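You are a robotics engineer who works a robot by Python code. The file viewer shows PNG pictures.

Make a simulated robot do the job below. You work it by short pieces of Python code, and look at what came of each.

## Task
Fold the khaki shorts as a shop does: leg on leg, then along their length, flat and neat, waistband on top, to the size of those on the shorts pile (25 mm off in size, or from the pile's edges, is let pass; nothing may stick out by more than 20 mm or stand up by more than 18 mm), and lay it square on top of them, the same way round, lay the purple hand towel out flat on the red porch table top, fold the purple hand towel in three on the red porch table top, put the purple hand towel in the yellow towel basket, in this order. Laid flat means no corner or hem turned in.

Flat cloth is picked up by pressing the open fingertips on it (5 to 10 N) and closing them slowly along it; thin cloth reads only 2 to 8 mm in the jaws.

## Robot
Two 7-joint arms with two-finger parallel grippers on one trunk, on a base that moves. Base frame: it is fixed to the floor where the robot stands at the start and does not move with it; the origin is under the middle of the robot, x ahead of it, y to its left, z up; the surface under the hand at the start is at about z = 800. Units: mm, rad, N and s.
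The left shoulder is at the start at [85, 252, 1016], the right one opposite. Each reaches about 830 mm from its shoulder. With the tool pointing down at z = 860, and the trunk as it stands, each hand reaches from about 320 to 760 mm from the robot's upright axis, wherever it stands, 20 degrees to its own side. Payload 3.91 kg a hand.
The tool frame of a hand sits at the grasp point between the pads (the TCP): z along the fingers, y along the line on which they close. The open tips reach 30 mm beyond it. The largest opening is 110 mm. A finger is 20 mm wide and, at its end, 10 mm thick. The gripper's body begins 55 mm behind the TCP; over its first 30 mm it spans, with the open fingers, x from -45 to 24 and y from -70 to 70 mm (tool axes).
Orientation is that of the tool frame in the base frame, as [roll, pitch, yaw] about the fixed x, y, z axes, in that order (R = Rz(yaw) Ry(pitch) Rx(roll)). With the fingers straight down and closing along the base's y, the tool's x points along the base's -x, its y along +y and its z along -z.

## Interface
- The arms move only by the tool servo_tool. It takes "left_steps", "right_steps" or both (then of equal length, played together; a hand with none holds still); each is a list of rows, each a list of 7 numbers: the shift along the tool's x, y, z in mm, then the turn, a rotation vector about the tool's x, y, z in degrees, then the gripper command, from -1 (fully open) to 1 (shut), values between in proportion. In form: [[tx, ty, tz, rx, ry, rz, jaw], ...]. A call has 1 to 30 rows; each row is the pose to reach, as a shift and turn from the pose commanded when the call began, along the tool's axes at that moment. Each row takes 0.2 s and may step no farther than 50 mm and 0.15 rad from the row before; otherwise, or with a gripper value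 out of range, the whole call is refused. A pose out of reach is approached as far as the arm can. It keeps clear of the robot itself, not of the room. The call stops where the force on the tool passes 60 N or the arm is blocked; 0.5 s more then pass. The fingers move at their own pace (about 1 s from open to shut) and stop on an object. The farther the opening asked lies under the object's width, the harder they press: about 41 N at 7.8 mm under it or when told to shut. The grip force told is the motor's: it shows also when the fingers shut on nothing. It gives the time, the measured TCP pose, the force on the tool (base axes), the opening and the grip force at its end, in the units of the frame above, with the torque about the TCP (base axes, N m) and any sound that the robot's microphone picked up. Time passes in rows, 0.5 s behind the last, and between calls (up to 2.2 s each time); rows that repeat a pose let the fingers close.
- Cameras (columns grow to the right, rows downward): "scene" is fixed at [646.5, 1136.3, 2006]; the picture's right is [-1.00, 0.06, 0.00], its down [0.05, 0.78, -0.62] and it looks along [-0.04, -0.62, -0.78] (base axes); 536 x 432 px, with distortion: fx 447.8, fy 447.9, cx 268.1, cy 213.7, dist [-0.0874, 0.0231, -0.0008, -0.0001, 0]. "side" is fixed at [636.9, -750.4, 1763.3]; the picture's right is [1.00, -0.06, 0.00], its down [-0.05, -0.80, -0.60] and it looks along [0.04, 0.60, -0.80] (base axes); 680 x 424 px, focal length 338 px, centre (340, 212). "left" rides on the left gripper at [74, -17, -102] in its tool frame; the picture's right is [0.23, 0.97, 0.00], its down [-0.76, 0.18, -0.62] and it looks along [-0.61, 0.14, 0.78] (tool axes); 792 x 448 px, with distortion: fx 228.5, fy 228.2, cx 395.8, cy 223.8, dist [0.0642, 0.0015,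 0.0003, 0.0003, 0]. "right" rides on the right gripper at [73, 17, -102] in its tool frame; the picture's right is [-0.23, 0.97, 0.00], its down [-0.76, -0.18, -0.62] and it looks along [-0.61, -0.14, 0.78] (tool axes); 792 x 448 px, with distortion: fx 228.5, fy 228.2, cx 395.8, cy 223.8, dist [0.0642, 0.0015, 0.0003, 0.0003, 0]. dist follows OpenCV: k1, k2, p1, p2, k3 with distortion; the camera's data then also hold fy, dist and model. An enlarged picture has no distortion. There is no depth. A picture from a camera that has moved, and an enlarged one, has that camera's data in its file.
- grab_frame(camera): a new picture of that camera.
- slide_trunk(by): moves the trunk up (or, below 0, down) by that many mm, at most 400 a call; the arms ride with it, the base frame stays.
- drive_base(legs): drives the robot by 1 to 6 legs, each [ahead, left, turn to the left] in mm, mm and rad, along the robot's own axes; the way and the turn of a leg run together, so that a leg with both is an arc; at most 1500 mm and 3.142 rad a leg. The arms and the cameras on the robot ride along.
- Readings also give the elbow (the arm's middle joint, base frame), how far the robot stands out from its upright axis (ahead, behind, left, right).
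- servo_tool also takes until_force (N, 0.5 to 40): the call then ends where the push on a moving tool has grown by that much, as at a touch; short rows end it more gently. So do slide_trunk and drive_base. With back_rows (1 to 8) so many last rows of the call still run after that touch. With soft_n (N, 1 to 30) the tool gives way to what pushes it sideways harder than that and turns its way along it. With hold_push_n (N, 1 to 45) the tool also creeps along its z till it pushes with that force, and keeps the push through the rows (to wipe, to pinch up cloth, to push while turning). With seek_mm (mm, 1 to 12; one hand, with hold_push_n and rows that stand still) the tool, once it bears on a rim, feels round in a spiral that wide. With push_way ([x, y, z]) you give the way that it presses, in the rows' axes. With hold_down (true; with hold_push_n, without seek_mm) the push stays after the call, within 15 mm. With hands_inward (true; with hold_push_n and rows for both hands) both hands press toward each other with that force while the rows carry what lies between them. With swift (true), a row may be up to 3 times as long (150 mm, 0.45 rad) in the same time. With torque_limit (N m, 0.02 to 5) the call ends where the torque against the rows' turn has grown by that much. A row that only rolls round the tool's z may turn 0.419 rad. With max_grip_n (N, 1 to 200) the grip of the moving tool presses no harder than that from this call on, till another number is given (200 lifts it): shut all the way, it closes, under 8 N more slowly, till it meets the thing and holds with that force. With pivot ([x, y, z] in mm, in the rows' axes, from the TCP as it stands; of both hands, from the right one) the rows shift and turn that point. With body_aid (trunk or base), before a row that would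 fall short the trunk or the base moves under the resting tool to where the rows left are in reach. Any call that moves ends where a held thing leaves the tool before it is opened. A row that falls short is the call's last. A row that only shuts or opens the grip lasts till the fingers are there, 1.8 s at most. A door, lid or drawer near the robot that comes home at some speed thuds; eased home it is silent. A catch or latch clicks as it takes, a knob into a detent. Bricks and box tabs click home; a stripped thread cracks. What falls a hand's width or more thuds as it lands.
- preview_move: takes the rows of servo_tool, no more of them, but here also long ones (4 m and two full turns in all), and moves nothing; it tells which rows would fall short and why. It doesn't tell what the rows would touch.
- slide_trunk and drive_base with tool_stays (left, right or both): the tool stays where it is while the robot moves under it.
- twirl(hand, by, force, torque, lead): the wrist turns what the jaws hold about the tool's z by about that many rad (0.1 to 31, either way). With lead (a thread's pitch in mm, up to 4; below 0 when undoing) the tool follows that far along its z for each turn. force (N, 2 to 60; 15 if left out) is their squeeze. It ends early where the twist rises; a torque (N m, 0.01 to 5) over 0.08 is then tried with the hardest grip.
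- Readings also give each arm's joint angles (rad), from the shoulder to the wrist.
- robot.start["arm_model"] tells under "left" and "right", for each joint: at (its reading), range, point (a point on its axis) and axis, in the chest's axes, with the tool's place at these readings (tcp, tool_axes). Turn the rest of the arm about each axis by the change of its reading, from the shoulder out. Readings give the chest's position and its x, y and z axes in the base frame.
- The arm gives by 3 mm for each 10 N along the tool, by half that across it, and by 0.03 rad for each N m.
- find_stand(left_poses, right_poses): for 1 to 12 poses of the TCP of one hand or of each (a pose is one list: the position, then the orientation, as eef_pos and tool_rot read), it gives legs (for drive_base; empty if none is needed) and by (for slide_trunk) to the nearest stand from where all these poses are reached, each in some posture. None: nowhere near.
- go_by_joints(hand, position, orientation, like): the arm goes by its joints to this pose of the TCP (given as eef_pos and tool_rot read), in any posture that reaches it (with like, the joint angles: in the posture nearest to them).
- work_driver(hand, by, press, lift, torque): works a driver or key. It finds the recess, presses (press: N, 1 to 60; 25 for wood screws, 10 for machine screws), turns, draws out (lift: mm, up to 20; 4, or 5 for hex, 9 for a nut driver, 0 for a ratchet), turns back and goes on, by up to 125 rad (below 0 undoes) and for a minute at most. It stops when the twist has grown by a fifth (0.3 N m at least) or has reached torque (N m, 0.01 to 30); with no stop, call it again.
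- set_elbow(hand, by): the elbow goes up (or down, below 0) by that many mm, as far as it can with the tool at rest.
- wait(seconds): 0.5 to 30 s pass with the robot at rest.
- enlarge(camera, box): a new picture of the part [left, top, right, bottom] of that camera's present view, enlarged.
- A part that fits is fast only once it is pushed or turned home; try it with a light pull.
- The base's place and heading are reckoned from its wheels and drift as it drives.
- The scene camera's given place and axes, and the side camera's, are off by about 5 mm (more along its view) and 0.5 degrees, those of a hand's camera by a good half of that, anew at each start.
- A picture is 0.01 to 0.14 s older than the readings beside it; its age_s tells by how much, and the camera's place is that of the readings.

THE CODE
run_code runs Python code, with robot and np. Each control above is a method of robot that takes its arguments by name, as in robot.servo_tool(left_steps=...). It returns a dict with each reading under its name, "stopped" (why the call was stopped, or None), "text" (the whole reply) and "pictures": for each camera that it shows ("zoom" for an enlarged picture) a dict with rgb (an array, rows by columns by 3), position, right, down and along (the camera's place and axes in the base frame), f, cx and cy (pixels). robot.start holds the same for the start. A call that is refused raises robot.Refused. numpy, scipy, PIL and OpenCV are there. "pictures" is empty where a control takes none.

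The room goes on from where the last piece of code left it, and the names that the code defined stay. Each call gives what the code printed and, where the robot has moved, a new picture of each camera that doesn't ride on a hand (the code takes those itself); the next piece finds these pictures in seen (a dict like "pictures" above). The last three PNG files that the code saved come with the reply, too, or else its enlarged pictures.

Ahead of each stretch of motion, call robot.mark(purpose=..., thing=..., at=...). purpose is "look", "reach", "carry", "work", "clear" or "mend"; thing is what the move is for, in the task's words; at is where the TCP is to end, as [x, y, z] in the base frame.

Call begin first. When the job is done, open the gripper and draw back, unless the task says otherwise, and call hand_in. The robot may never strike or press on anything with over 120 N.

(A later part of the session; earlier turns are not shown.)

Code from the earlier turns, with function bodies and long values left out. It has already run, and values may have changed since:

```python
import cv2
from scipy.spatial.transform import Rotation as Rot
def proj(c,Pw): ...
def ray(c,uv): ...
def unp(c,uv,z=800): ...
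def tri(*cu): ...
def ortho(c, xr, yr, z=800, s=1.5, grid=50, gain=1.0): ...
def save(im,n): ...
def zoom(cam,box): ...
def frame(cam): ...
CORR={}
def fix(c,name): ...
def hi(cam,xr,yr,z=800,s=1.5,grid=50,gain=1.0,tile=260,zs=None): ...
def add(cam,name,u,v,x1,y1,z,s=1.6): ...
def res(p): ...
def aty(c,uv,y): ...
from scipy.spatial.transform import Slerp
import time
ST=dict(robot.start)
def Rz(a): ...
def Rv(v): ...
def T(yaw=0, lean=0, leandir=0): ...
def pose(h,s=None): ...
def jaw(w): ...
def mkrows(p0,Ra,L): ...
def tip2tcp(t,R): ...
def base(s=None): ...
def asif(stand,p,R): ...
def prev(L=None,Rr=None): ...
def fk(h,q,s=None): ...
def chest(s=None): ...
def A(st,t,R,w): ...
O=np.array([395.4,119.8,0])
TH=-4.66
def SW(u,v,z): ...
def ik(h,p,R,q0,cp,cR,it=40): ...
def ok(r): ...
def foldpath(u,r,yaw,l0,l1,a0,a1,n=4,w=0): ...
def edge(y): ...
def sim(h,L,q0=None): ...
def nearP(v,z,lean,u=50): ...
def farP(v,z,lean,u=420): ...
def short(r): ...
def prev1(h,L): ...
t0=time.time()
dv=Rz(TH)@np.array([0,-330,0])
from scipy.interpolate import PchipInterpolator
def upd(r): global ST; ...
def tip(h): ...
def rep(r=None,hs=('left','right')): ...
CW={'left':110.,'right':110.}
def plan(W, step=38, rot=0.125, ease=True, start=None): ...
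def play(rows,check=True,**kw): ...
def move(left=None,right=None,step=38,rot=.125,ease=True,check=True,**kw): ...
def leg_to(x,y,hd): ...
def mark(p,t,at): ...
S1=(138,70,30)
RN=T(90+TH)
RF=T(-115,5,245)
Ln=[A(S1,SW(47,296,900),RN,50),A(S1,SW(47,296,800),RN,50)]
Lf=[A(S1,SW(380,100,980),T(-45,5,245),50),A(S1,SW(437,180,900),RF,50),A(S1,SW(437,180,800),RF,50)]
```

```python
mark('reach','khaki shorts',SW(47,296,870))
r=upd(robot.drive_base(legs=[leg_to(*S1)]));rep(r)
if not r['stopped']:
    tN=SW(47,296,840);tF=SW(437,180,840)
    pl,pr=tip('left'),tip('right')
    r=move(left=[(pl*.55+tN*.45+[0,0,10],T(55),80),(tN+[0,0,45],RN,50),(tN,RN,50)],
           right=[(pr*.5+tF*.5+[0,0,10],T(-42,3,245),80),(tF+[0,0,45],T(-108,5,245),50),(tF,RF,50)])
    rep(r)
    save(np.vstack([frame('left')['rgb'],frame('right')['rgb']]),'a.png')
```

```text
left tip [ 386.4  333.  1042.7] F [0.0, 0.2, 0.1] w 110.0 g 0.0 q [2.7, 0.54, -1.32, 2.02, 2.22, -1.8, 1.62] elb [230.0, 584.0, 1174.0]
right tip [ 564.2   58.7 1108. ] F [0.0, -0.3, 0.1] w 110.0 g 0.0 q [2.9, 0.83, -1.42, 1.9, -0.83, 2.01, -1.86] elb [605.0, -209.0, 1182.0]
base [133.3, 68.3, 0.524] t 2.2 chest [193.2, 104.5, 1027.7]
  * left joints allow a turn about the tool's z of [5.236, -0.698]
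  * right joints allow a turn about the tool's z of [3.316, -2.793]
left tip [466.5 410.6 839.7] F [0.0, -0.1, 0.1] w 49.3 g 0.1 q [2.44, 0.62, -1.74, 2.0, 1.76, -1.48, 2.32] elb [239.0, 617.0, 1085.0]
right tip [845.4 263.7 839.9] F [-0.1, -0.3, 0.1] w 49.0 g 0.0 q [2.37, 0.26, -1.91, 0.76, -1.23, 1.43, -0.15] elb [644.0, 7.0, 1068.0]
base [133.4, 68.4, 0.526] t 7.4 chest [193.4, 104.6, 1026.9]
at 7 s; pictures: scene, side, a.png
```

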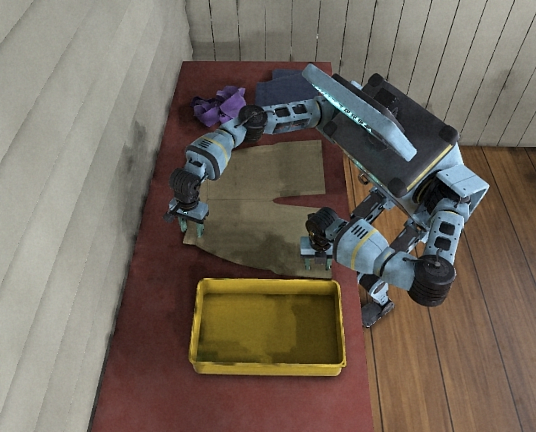

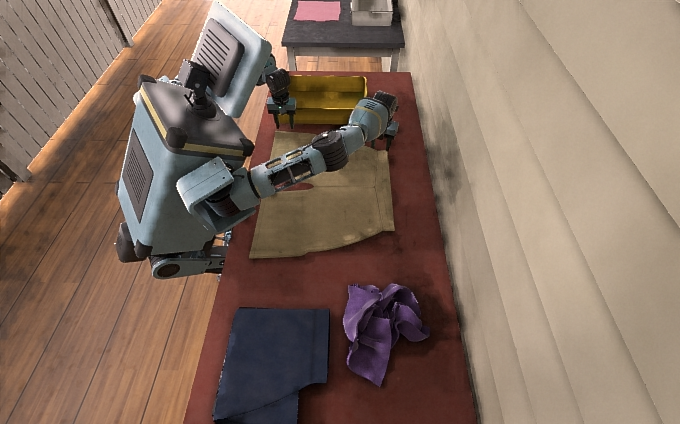

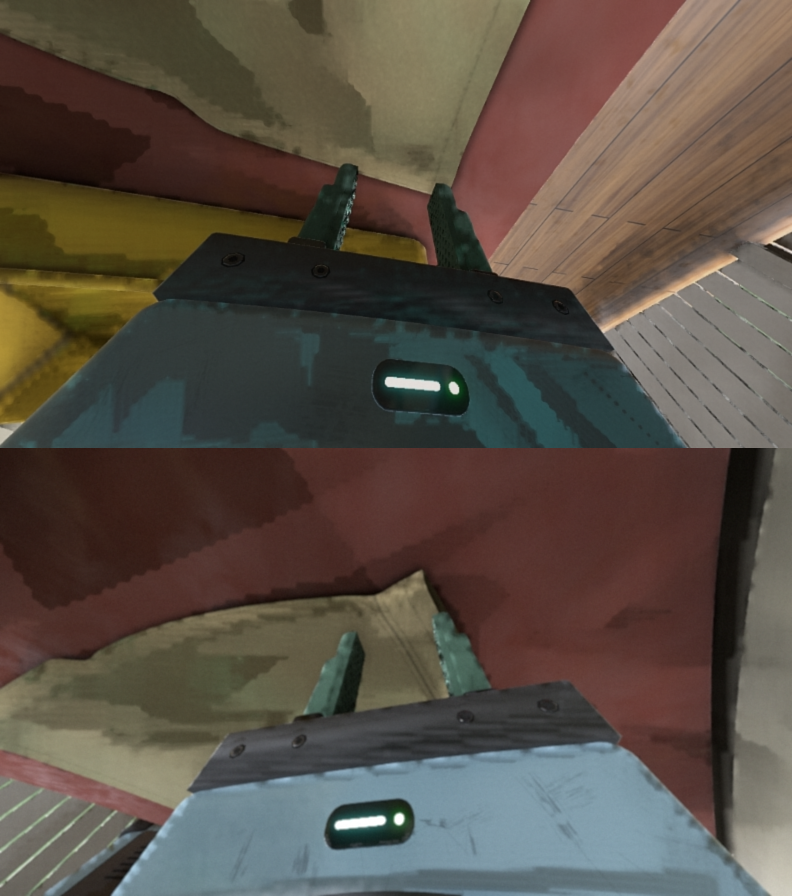

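```python
def foot(t,R,w):
    o=[]
    for s in(-1,1):
        o.append(np.array([t+R[:,0]*a+R[:,1]*s*(w/2+b) for a,b in((-10,0),(10,0),(10,10),(-10,10))]))
    return o
def drawo(im,polys,xr,yr,s,col=(255,0,0),closed=True):
    for p in polys:
        p=np.array(p);q=np.stack([(yr[1]-p[:,1])*s,(xr[1]-p[:,0])*s],-1).round().astype(np.int32)
        cv2.polylines(im,[q],closed,col,1,cv2.LINE_AA)
    return im
def drawc(c,polys,col=(255,0,0),closed=True,im=None):
    im=c['rgb'].copy() if im is None else im
    for p in polys: cv2.polylines(im,[proj(c,np.array(p)).round().astype(np.int32)],closed,col,1,cv2.LINE_AA)
    return im
def around(cam,p,r=120):
    b=fix(frame(cam),cam);uv=proj(b,np.array(p,float));k=b['f']*r/np.linalg.norm(b['position']-p)
    Hh,Ww=b['rgb'].shape[:2]
    return fix(zoom(cam,[max(0,uv[0]-k*Ww/Hh),max(0,uv[1]-k),min(Ww,uv[0]+k*Ww/Hh),min(Hh,uv[1]+k)]),cam)
CORR.pop('left',None);CORR.pop('right',None)
ims=[]
for h in('left','right'):
    t=tip(h);xr=(t[0]-90,t[0]+90);yr=(t[1]-90,t[1]+90);xr=tuple(round(a) for a in xr);yr=tuple(round(a) for a in yr)
    ims.append(drawo(hi(h,xr,yr,z=804,s=3,grid=25,gain=1.4),foot(t,pose(h)[1],50),xr,yr,3))
save(np.hstack(ims),'a.png')
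save(np.hstack([drawc(around('scene',tip(h),110),foot(tip(h),pose(h)[1],50)) for h in('left','right')]),'b.png')
save(np.hstack([drawc(around('side',tip(h),130),foot(tip(h),pose(h)[1],50)) for h in('left','right')]),'c.png')
```

```text
at 7 s; pictures: a.png, b.png, c.png
```

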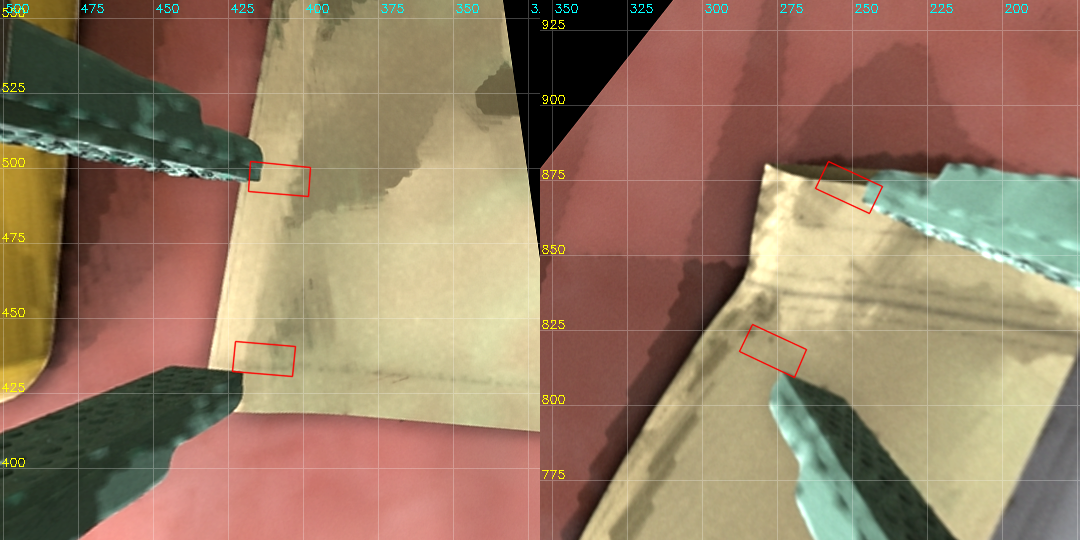

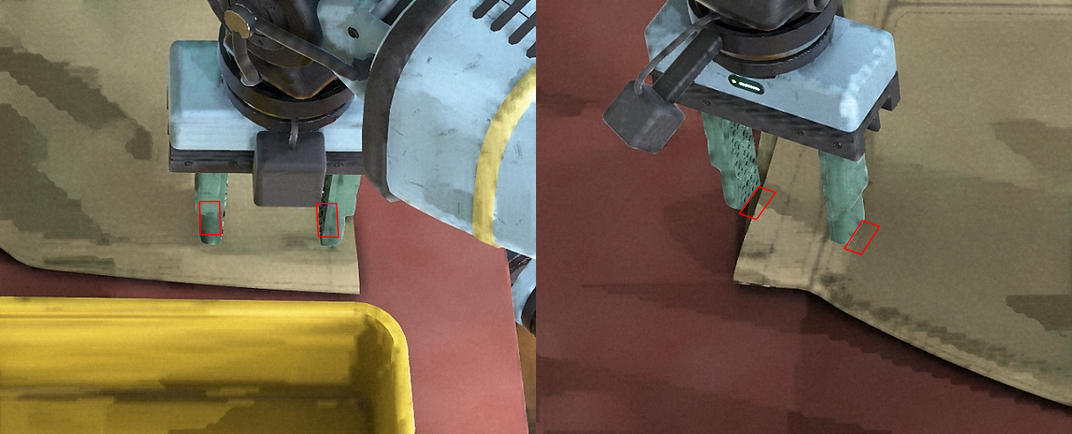

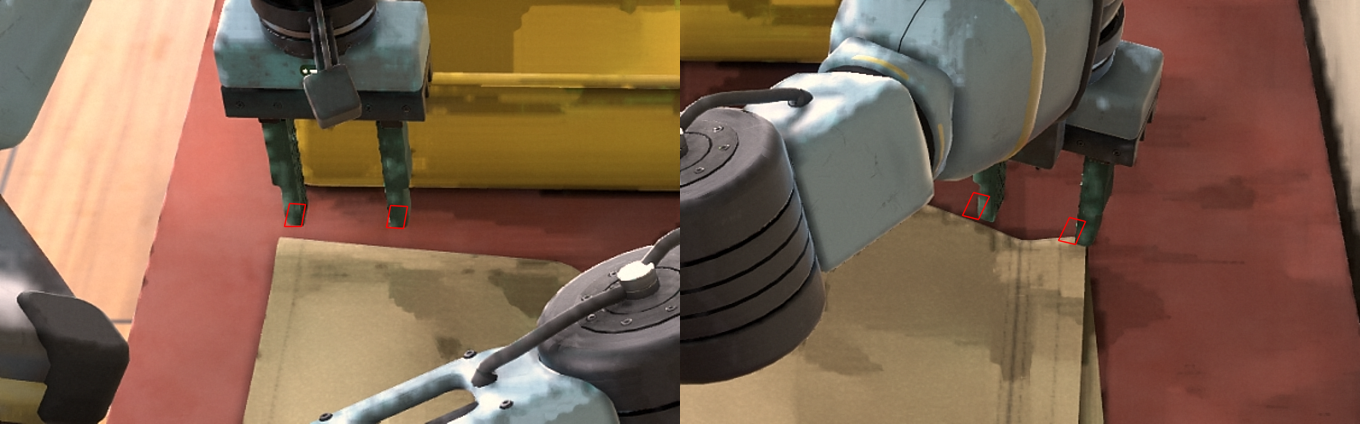

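```python
tN=tip('left')+[0,-6,0];tF=tip('right')+[-14,4,0];tN[2]=tF[2]=812
mark('reach','khaki shorts',tN+[0,0,20])
r=move(left=[(tN,RN,50)],right=[(tF,RF,50)],step=15);rep(r)
still=lambda n,w:[[0,0,0,0,0,0,jaw(w)]]*n
r=upd(robot.servo_tool(left_steps=still(7,50),right_steps=still(7,50),hold_push_n=7));rep(r);print(r['text'])
```

```text
* left joints allow a turn about the tool's z of [5.236, -0.698]
  * right joints allow a turn about the tool's z of [3.142, -2.967]
left tip [466.6 404.8 812.6] F [0.2, 0.0, 0.4] w 49.3 g 0.2 q [2.39, 0.6, -1.76, 2.01, 1.7, -1.44, 2.35] elb [245.0, 616.0, 1071.0]
right tip [831.7 267.5 811.8] F [0.1, -0.3, 0.4] w 49.0 g 0.0 q [2.35, 0.3, -1.92, 0.89, -1.25, 1.35, -0.07] elb [650.0, -5.0, 1060.0]
base [133.5, 68.4, 0.526] t 8.8 chest [193.4, 104.6, 1026.9]
  * left_mean force [-0.17, 0.39, 3.12]
  * right_mean force [-0.4, -0.5, 2.3]
  * left joints allow a turn about the tool's z of [5.236, -0.698]
  * right joints allow a turn about the tool's z of [3.142, -2.967]
left tip [466.6 404.8 804.5] F [0.1, 0.7, 6.1] w 49.3 g 0.1 q [2.37, 0.61, -1.77, 2.02, 1.68, -1.42, 2.35] elb [245.0, 617.0, 1065.0]
right tip [831.6 268.9 800.9] F [-1.9, -0.8, 6.7] w 49.0 g 0.0 q [2.33, 0.3, -1.92, 0.88, -1.26, 1.34, -0.07] elb [650.0, -3.0, 1053.0]
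base [133.4, 68.4, 0.526] t 10.4 chest [192.5, 104.2, 1027.2]
time_s: 10.4
left_eef_pos: [466.5, 404.9, 834.5]
left_tool_rot: [-3.137, -0.004, -1.647]
left_force: [0.1, 0.7, 6.1]
left_mean force: [-0.17, 0.39, 3.12]
left_ft_torque: [0.04, -0.03, 0.0]
left_gripper_width: 49.3
left_finger_force: 0.1
left_joint angles: [2.37, 0.606, -1.766, 2.016, 1.677, -1.421, 2.354]
left_elbow: [245.1, 617.0, 1065.0]
right_eef_pos: [830.3, 266.4, 830.8]
right_tool_rot: [3.136, -0.094, 1.136]
right_force: [-1.9, -0.8, 6.7]
right_mean force: [-0.4, -0.5, 2.3]
right_ft_torque: [-0.04, -0.06, -0.03]
right_gripper_width: 49.0
right_finger_force: 0.0
right_joint angles: [2.327, 0.295, -1.92, 0.881, -1.264, 1.335, -0.07]
right_elbow: [650.1, -3.1, 1053.0]
left joints allow a turn about the tool's z of: [5.236, -0.698]
right joints allow a turn about the tool's z of: [3.142, -2.967]
trunk travel left (down, up): [-276.0, 238.0]
robot x, y, heading: [133.4, 68.4, 0.526]
stands out: [790.0, 320.0, 490.0, 400.0]
chest position: [192.5, 104.2, 1027.2]
chest axes: [[0.7097, 0.4123, -0.5712], [-0.5025, 0.8646, -0.0002], [0.4938, 0.2871, 0.8208]]
at 10 s; pictures: scene, side
```

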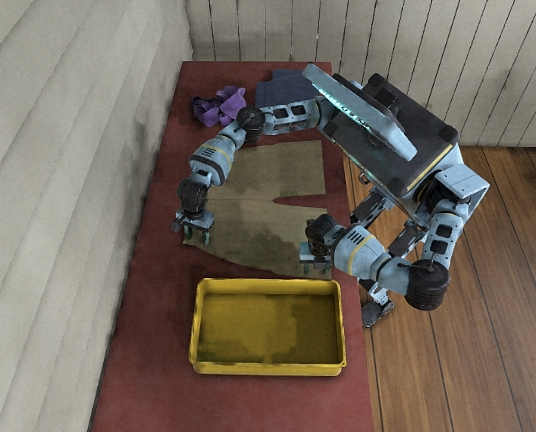

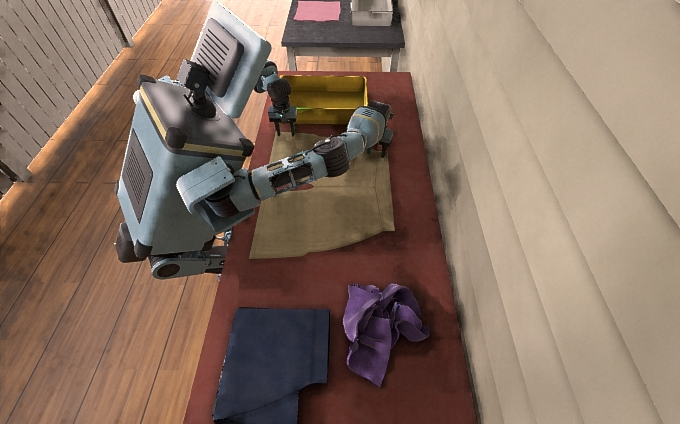

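```python
def closing(w0,k,st=5):
    ws=list(np.arange(w0-st,11,-st))+[0,0,0,0]
    return [[0,float(k*(w0-max(w,7))/2),0,0,0,0,jaw(w)] for w in ws]
mark('work','khaki shorts',pose('left')[0]+[17,0,0])
r=upd(robot.servo_tool(left_steps=closing(50,-.8),right_steps=closing(50,-.8),hold_push_n=7));rep(r);CW.update(left=0,right=0)
save(np.hstack([zoom('left',[270,70,520,230])['rgb'],zoom('right',[270,70,520,230])['rgb']]),'a.png')
save(np.hstack([around('scene',tip(h),110)['rgb'] for h in('left','right')]),'b.png')
```

```text
* left_mean force [-1.81, -0.91, 6.96]
  * right_mean force [2.03, -0.44, 8.46]
  * left joints allow a turn about the tool's z of [5.236, -0.698]
  * right joints allow a turn about the tool's z of [3.142, -2.967]
left tip [482.8 402.9 804.4] F [-2.1, -1.1, 7.9] w 7.8 g 31.9 q [2.36, 0.56, -1.76, 1.95, 1.68, -1.43, 2.33] elb [257.0, 610.0, 1063.0]
right tip [816.1 276.1 802.7] F [1.8, -0.3, 7.0] w 6.2 g 9.6 q [2.34, 0.3, -1.92, 0.95, -1.27, 1.33, -0.01] elb [650.0, -5.0, 1058.0]
base [133.4, 68.4, 0.526] t 12.8 chest [192.5, 104.0, 1027.2]
at 13 s; pictures: scene, side, a.png, b.png
```

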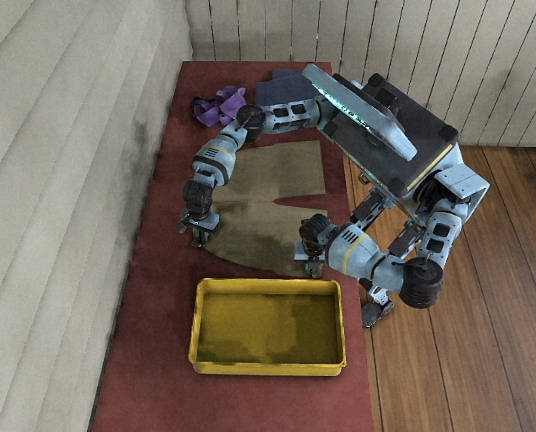

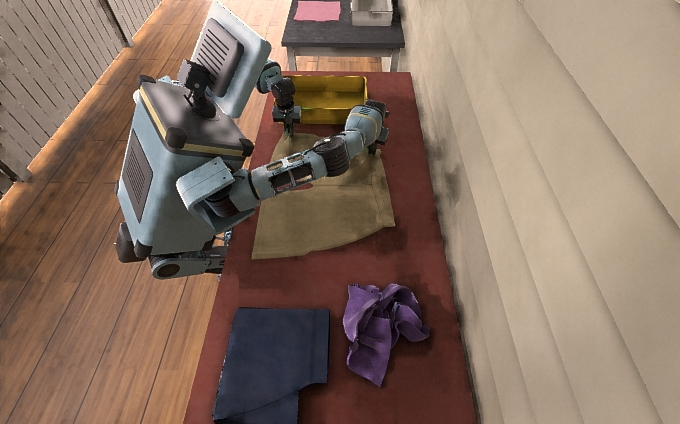

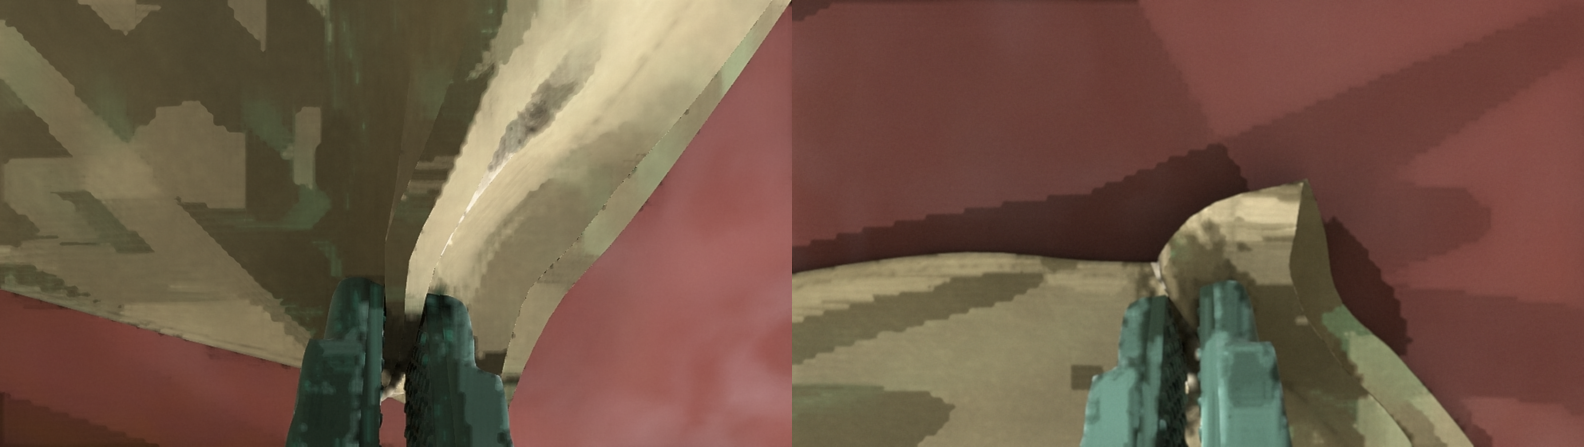

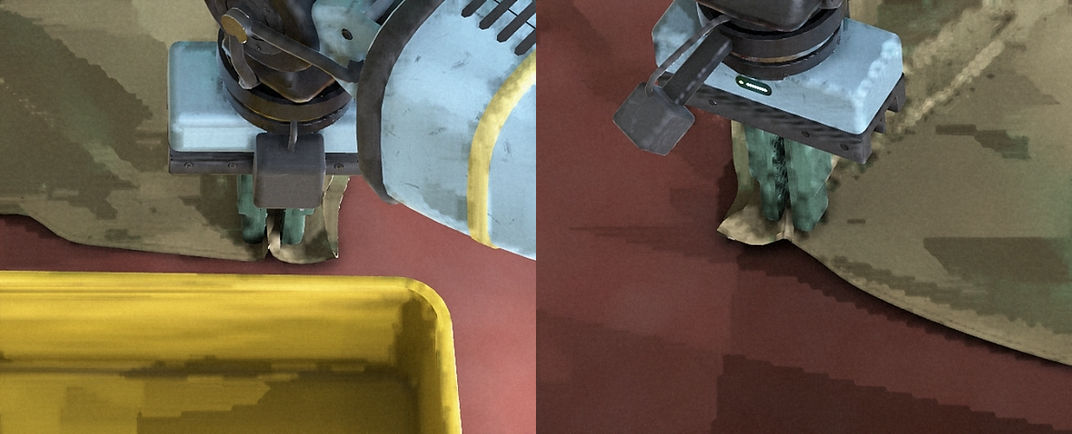

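```python
def toS(p): return (Rz(-TH)@(np.array(p)-O))
print(toS(tip('left')).round(),toS(tip('right')).round())
uN,vN,_=toS(tip('left'));uF,vF,_=toS(tip('right'))
mark('work','khaki shorts',SW(uN,190,1010))
r=move(left=[(SW(uN,vN-6,830),RN,0),(SW(uN,vN-40,915),T(90+TH,4,265),0),(SW(uN,190,985),T(90+TH,8,265),0)],
       right=[(SW(uF,vF-2,820),RF,0),(SW(uF,vF-14,860),T(-115,12,245),0),(SW(uF,155,895),T(-115,20,245),0)],step=25);rep(r)
save(np.hstack([zoom('scene',[150,110,370,290])['rgb'],zoom('side',[220,70,440,270])['rgb'][:,:][np.r_[0:424,[423]*10]]]),'a.png')
save(np.vstack([frame('left')['rgb'],frame('right')['rgb']]),'b.png')
```

```text
[ 64. 289. 804.] [407. 190. 803.]
  * left joints allow a turn about the tool's z of [5.585, -0.524]
  * right joints allow a turn about the tool's z of [2.967, -3.142]
left tip [475.7 304.8 981.6] F [0.5, -0.2, -0.6] w 7.3 g 29.9 q [2.69, 0.28, -1.55, 1.84, 2.01, -1.7, 2.54] elb [297.0, 528.0, 1178.0]
right tip [813.3 241.3 890.8] F [-0.1, -0.5, -0.3] w 5.0 g 4.7 q [2.5, 0.6, -1.85, 1.36, -1.33, 1.2, 0.12] elb [657.0, -108.0, 1101.0]
base [133.5, 68.4, 0.526] t 15.4 chest [193.3, 104.3, 1027.7]
at 16 s; pictures: scene, side, a.png, b.png
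```

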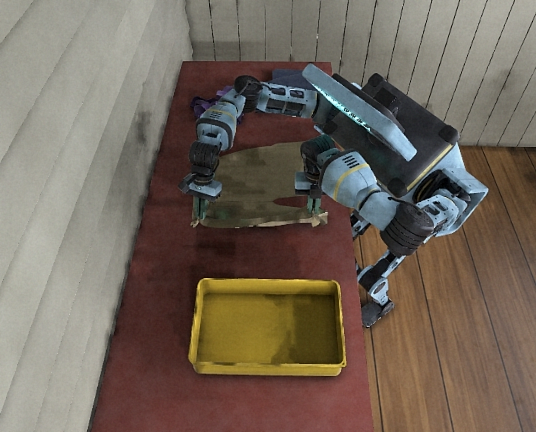

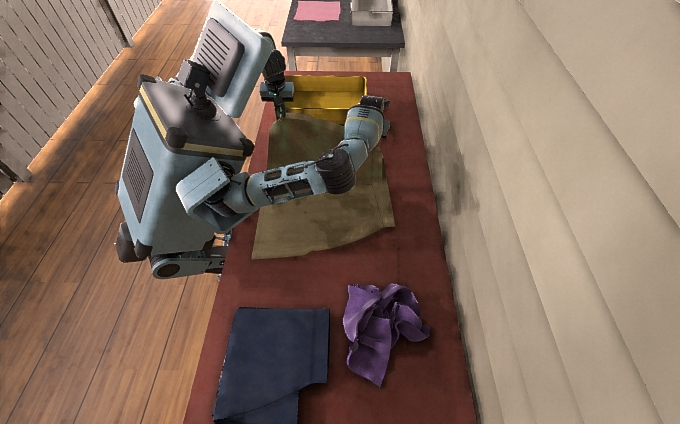

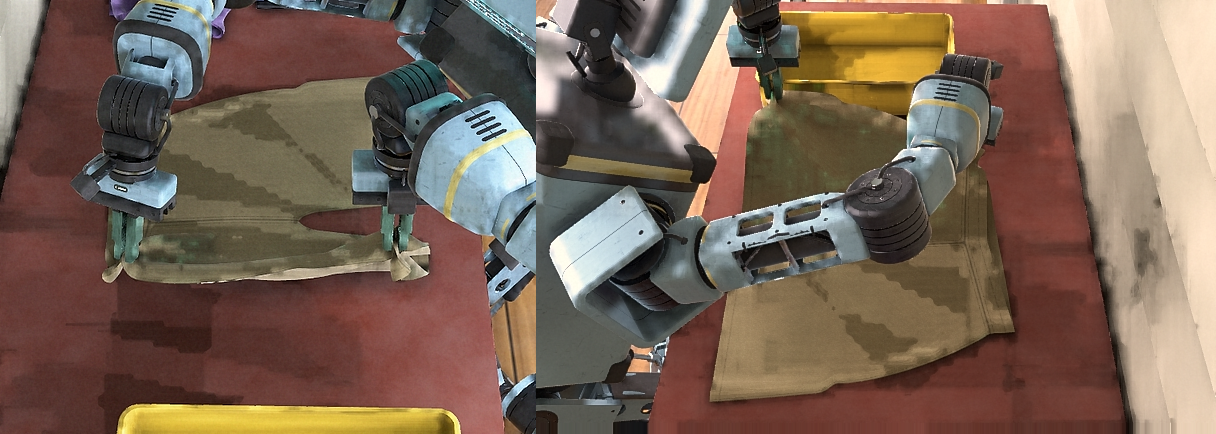

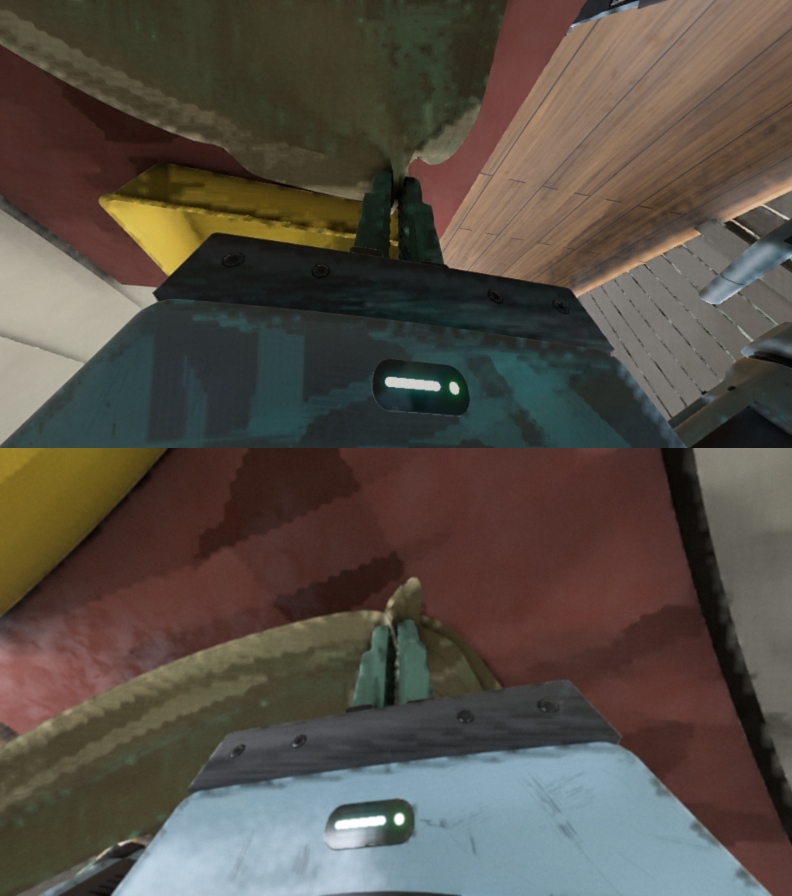

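```python
b=base();d=Rz(TH)@np.array([0,-315,0])
mark('work','khaki shorts',pose('left')[0]+d)
r=upd(robot.drive_base(legs=[leg_to(b[0]+d[0],b[1]+d[1],np.degrees(b[2]))]));rep(r)
print(toS(tip('left')).round(),toS(tip('right')).round())
def pair(b1=[150,90,370,270],b2=[220,110,440,290]):
    a=zoom('scene',b1)['rgb'];b=zoom('side',b2)['rgb']
    return np.hstack([a[:424],b])
save(pair(),'a.png')
save(np.vstack([frame('left')['rgb'],frame('right')['rgb']]),'b.png')
```

```text
left tip [443.3  -1.6 981.3] F [0.2, -0.1, -0.6] w 7.3 g 30.8 q [2.69, 0.28, -1.55, 1.84, 2.01, -1.7, 2.54] elb [263.0, 219.0, 1178.0]
right tip [781.5 -61.6 890.7] F [-0.4, 0.0, -0.3] w 5.0 g 3.9 q [2.5, 0.6, -1.85, 1.36, -1.33, 1.2, 0.12] elb [629.0, -413.0, 1100.0]
base [107.0, -240.0, 0.538] t 19.3 chest [162.8, -204.1, 1027.4]
[  58. -117.  981.] [ 400. -149.  891.]
at 20 s; pictures: scene, side, a.png, b.png
```

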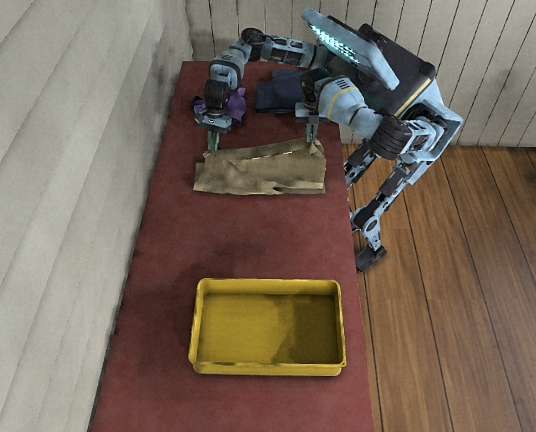

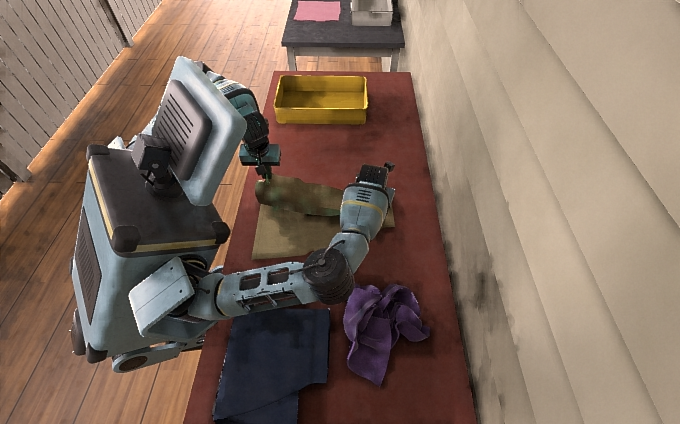

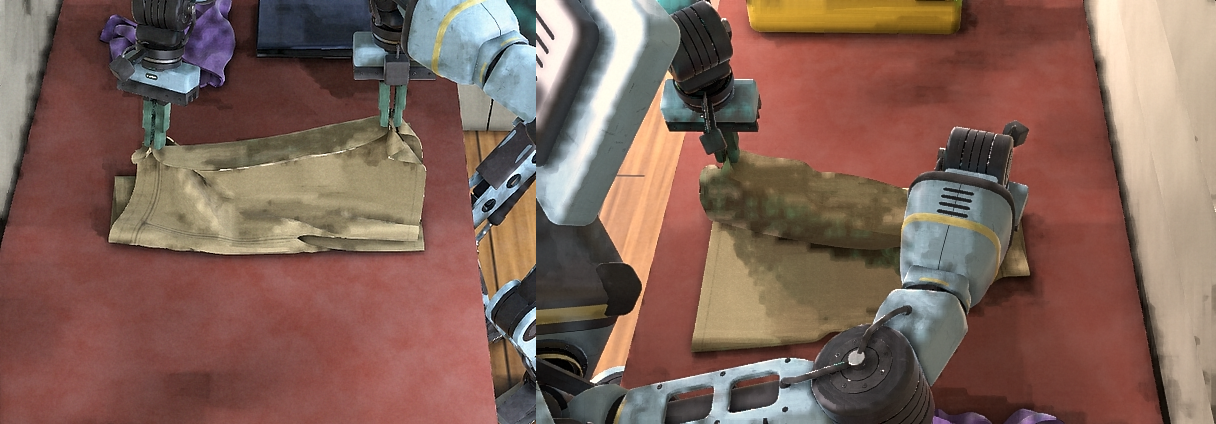

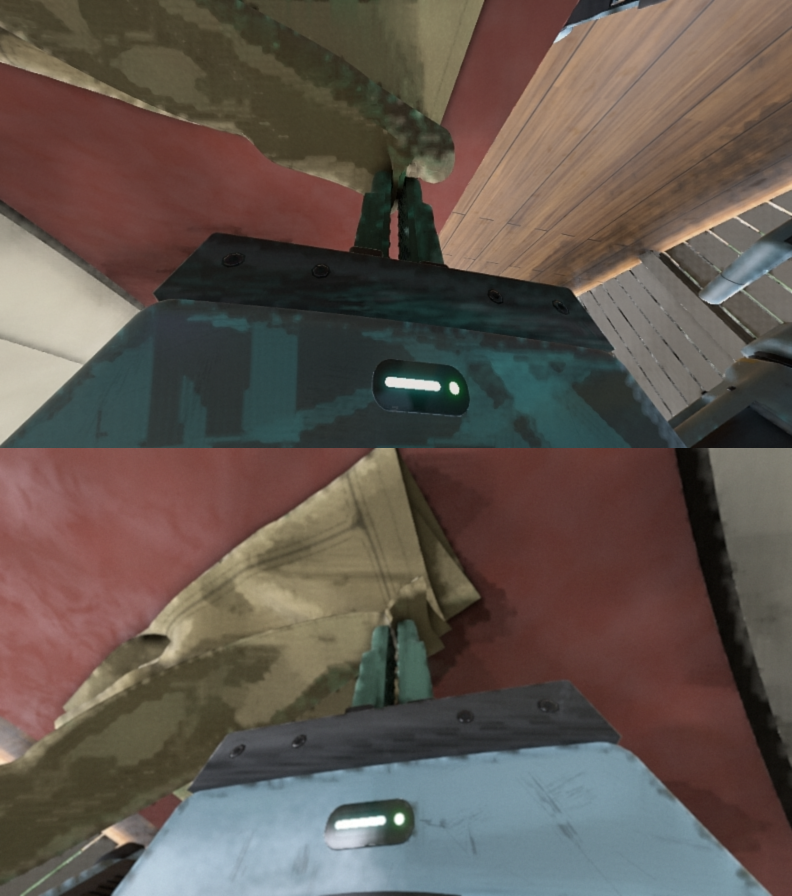

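```python
xr,yr=(330,920),(-260,200)
OUT=[(0,316.7),(0,34),(188,0),(479,0),(479,197.6),(440,198),(400,220),(350,246),(300,265),(250,278),(192,287),(180,302)]
outl=[SW(u,-v,800) for u,v in OUT]
save(np.hstack([drawo(hi(c,xr,yr,z=803,s=1.6,gain=1.1),[outl],xr,yr,1.6) for c in('side','scene')]),'a.png')
save(np.hstack([drawc(around('scene',tip(h),90),foot(tip(h),pose(h)[1],6)) for h in('left','right')]),'b.png')
save(np.hstack([drawo(hi(c,xr,yr,z=803,s=1.6,gain=1.3),[outl],xr,yr,1.6) for c in('left','right')]),'c.png')
```

```text
at 20 s; pictures: a.png, b.png, c.png
```

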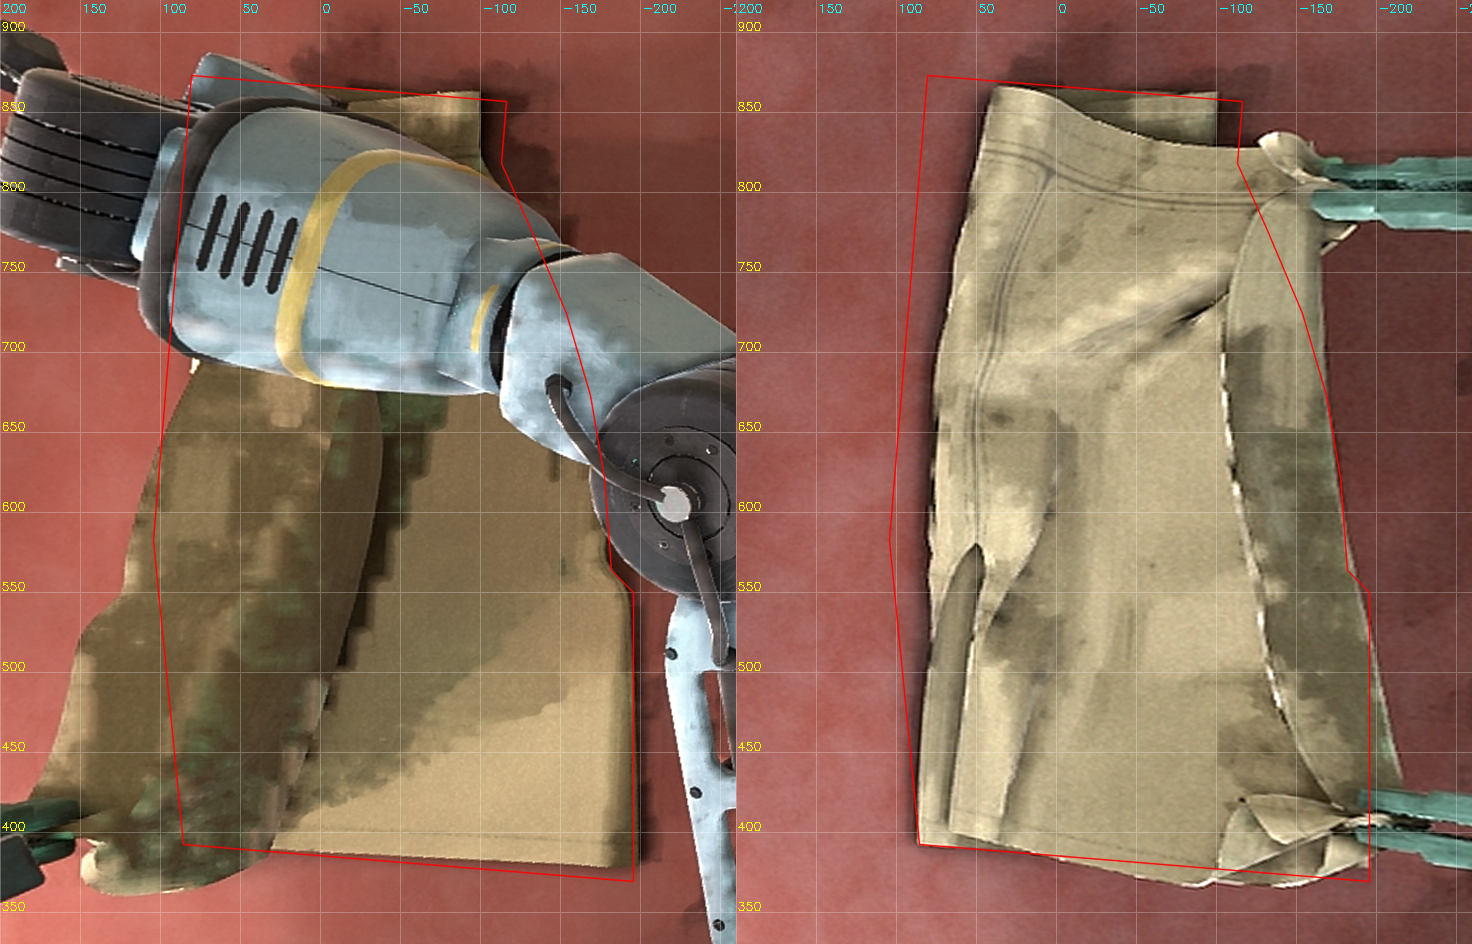

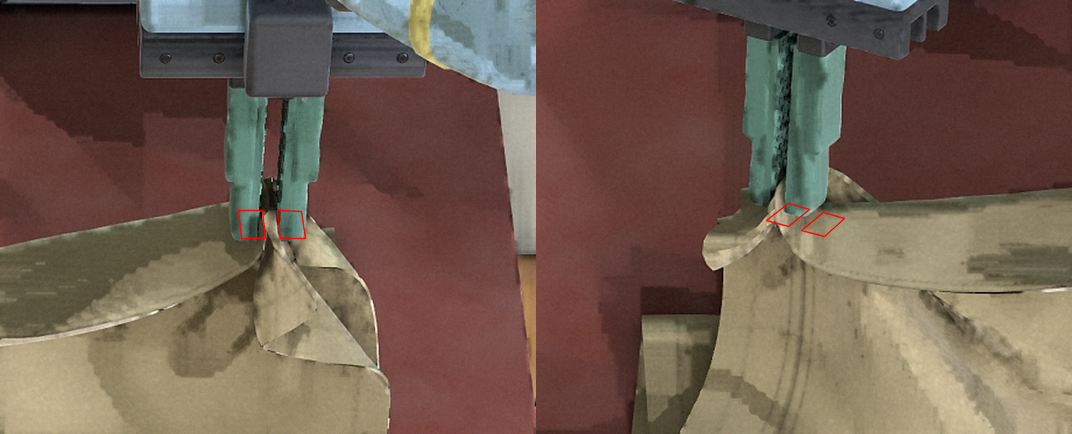

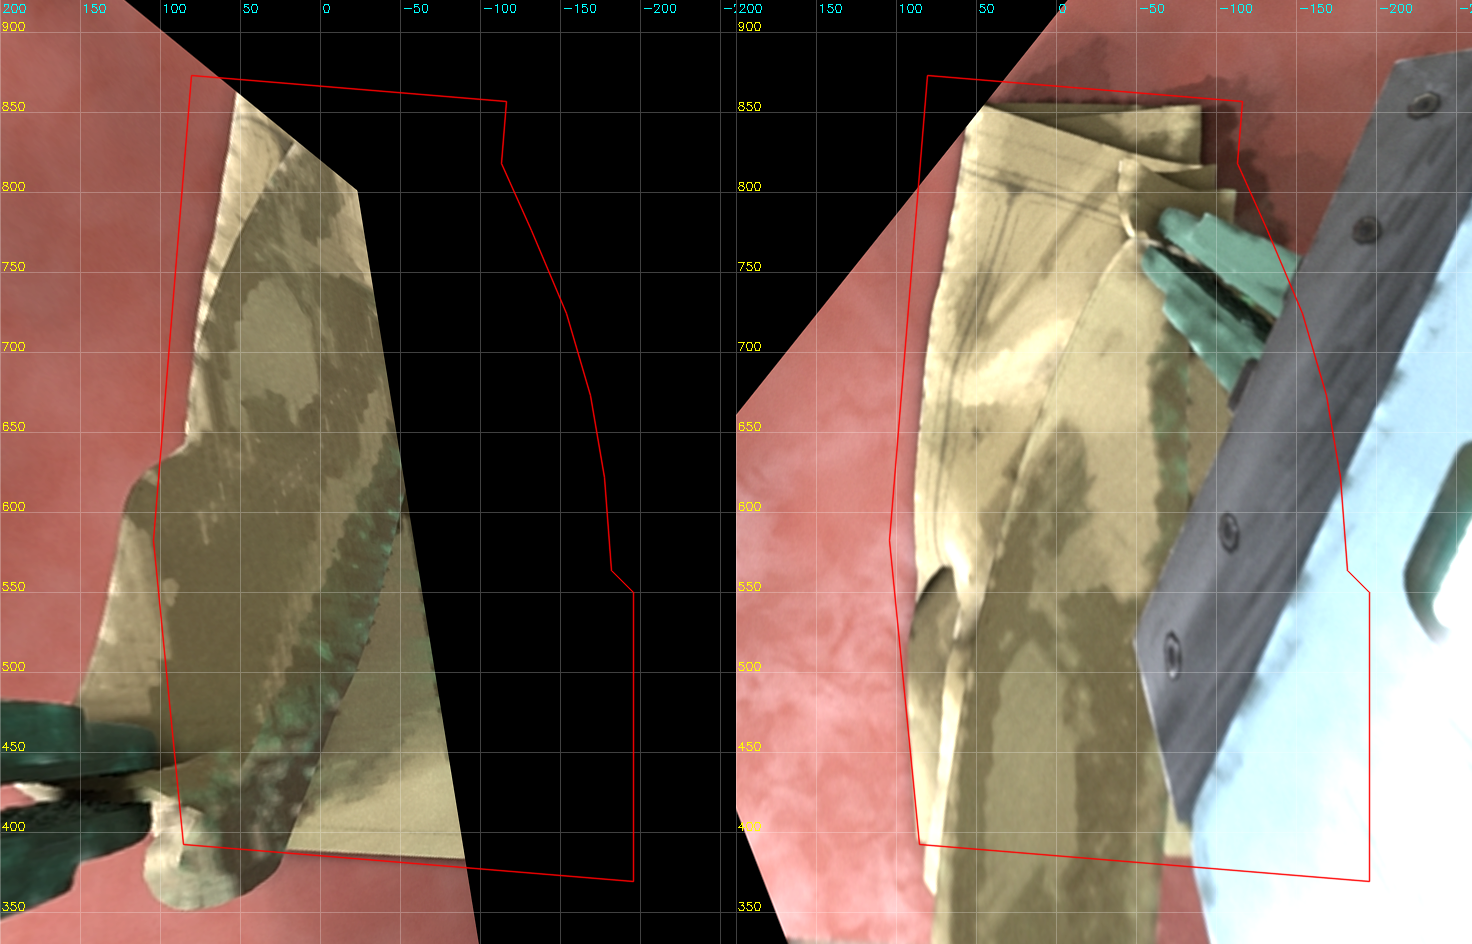

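```python
O=np.array([394.,119,0]);TH=-2.7
print(toS(tip('left')).round(),toS(tip('right')).round())
b=base();hd=np.degrees(b[2])
for dx,dy,dh in [(0,0,0),(-15,-80,0),(-20,-150,0),(-20,-150,-8),(-60,-100,0),(-60,-150,0),(-20,-200,0),(-80,0,0)]:
    S=(b[0]+dx,b[1]+dy,hd+dh);s=''
    for ln,ld in[(10,267),(25,267),(35,267),(48,267),(35,295),(48,295),(48,315)]:
        s+=' n%d/%d%s'%(ln,ld,'-' if prev1('left',[A(S,SW(66,-200,920),T(87,ln*.6,ld),0),A(S,SW(66,-262,822),T(87,ln,ld),0)]) else '+')
    for ln,ld in[(50,245),(50,262)]:
        s+=' f%d/%d%s'%(ln,ld,'-' if prev1('right',[A(S,SW(408,-155,822),T(-113,ln,ld),0)]) else '+')
    print(dx,dy,dh,s)
```

```text
[  55. -118.  981.] [ 396. -162.  891.]
0 0 0  n10/267+ n25/267- n35/267- n48/267- n35/295- n48/295- n48/315- f50/245+ f50/262+
-15 -80 0  n10/267+ n25/267+ n35/267- n48/267- n35/295- n48/295- n48/315- f50/245+ f50/262+
-20 -150 0  n10/267+ n25/267+ n35/267+ n48/267+ n35/295+ n48/295- n48/315- f50/245+ f50/262+
-20 -150 -8  n10/267+ n25/267+ n35/267+ n48/267+ n35/295+ n48/295+ n48/315+ f50/245+ f50/262+
-60 -100 0  n10/267+ n25/267+ n35/267- n48/267- n35/295- n48/295- n48/315- f50/245+ f50/262+
-60 -150 0  n10/267+ n25/267+ n35/267+ n48/267- n35/295+ n48/295- n48/315- f50/245+ f50/262+
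-20 -200 0  n10/267+ n25/267+ n35/267+ n48/267+ n35/295+ n48/295+ n48/315+ f50/245+ f50/262+
-80 0 0  n10/267- n25/267- n35/267- n48/267- n35/295- n48/295- n48/315- f50/245+ f50/262+
at 20 s; pictures: scene, side
```

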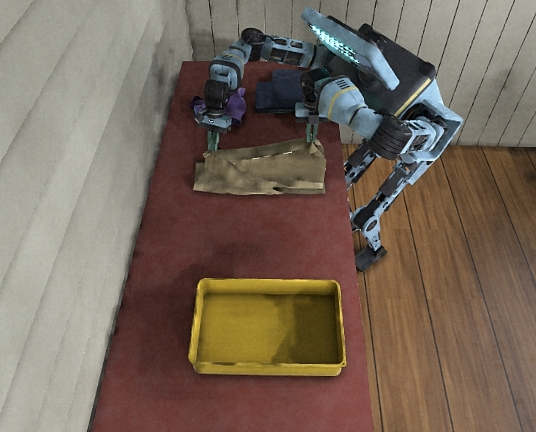

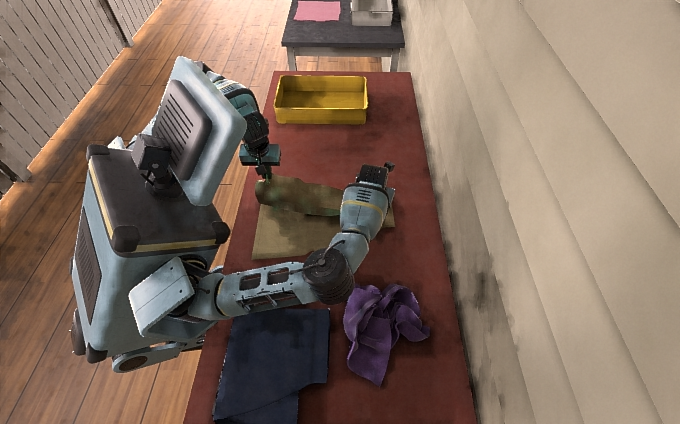

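```python
mark('work','khaki shorts',SW(65,-275,850))
r=move(left=[(SW(63,-165,960),T(87,12,267),0)],right=[(SW(404,-158,860),T(-113,48,255),0)],step=25);rep(r)
b=base()
r=upd(robot.drive_base(legs=[leg_to(b[0]-15,b[1]-165,np.degrees(b[2])-3)],tool_stays='both'));rep(r)
if not r['stopped']:
    r=move(left=[(SW(64,-222,900),T(87,32,267),0),(SW(65,-255,845),T(87,48,267),0)],right=[(SW(405,-158,848),T(-113,49,255),0),(SW(406,-158,835),T(-113,50,255),0)],step=25);rep(r)
save(np.hstack([drawo(hi(c,xr,yr,z=803,s=1.6,gain=1.1),[[SW(u,-v,800) for u,v in OUT]],xr,yr,1.6) for c in('side','scene')]),'a.png')
save(np.vstack([frame('left')['rgb'],frame('right')['rgb']]),'b.png')
```

```text
* left joints allow a turn about the tool's z of [5.76, -0.349]
  * right joints allow a turn about the tool's z of [3.665, -2.967]
left tip [449.6 -50.  960.1] F [0.5, 0.2, -0.3] w 7.3 g 30.2 q [2.69, 0.11, -1.58, 1.8, 1.99, -1.69, 2.65] elb [295.0, 174.0, 1180.0]
right tip [789.7 -58.6 859.9] F [0.0, -0.6, 0.0] w 4.9 g 3.9 q [2.3, 0.88, -1.76, 1.63, -1.45, 0.63, 0.08] elb [628.0, -499.0, 1038.0]
base [107.0, -240.4, 0.538] t 21.5 chest [162.8, -205.1, 1027.5]
left tip [446.3 -45.4 959.5] F [0.5, 0.3, -0.5] w 7.3 g 30.4 q [2.64, 0.54, -1.65, 1.86, 1.84, -1.76, 2.33] elb [215.0, 114.0, 1149.0]
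right tip [786.9 -52.7 859.5] F [-0.4, -0.2, -0.1] w 5.0 g 4.4 q [2.2, 0.26, -1.67, 0.95, -1.34, 0.68, -0.07] elb [598.0, -483.0, 1022.0]
base [90.3, -404.3, 0.485] t 25.6 chest [147.4, -370.5, 1027.8]
  * left joints allow a turn about the tool's z of [5.76, -0.175]
  * right joints allow a turn about the tool's z of [3.84, -2.793]
left tip [ 446.7 -139.4  845. ] F [0.2, 0.4, 0.1] w 3.7 g 15.8 q [2.62, -0.1, -2.0, 1.88, 1.66, -1.83, 2.86] elb [340.0, -53.0, 1143.0]
right tip [791.7 -58.3 835.4] F [-0.7, -0.6, 0.2] w 5.0 g 4.8 q [2.15, 0.28, -1.66, 0.96, -1.35, 0.62, -0.11] elb [600.0, -490.0, 1005.0]
base [90.3, -404.4, 0.485] t 28.2 chest [147.4, -370.9, 1027.3]
at 28 s; pictures: scene, side, a.png, b.png
```

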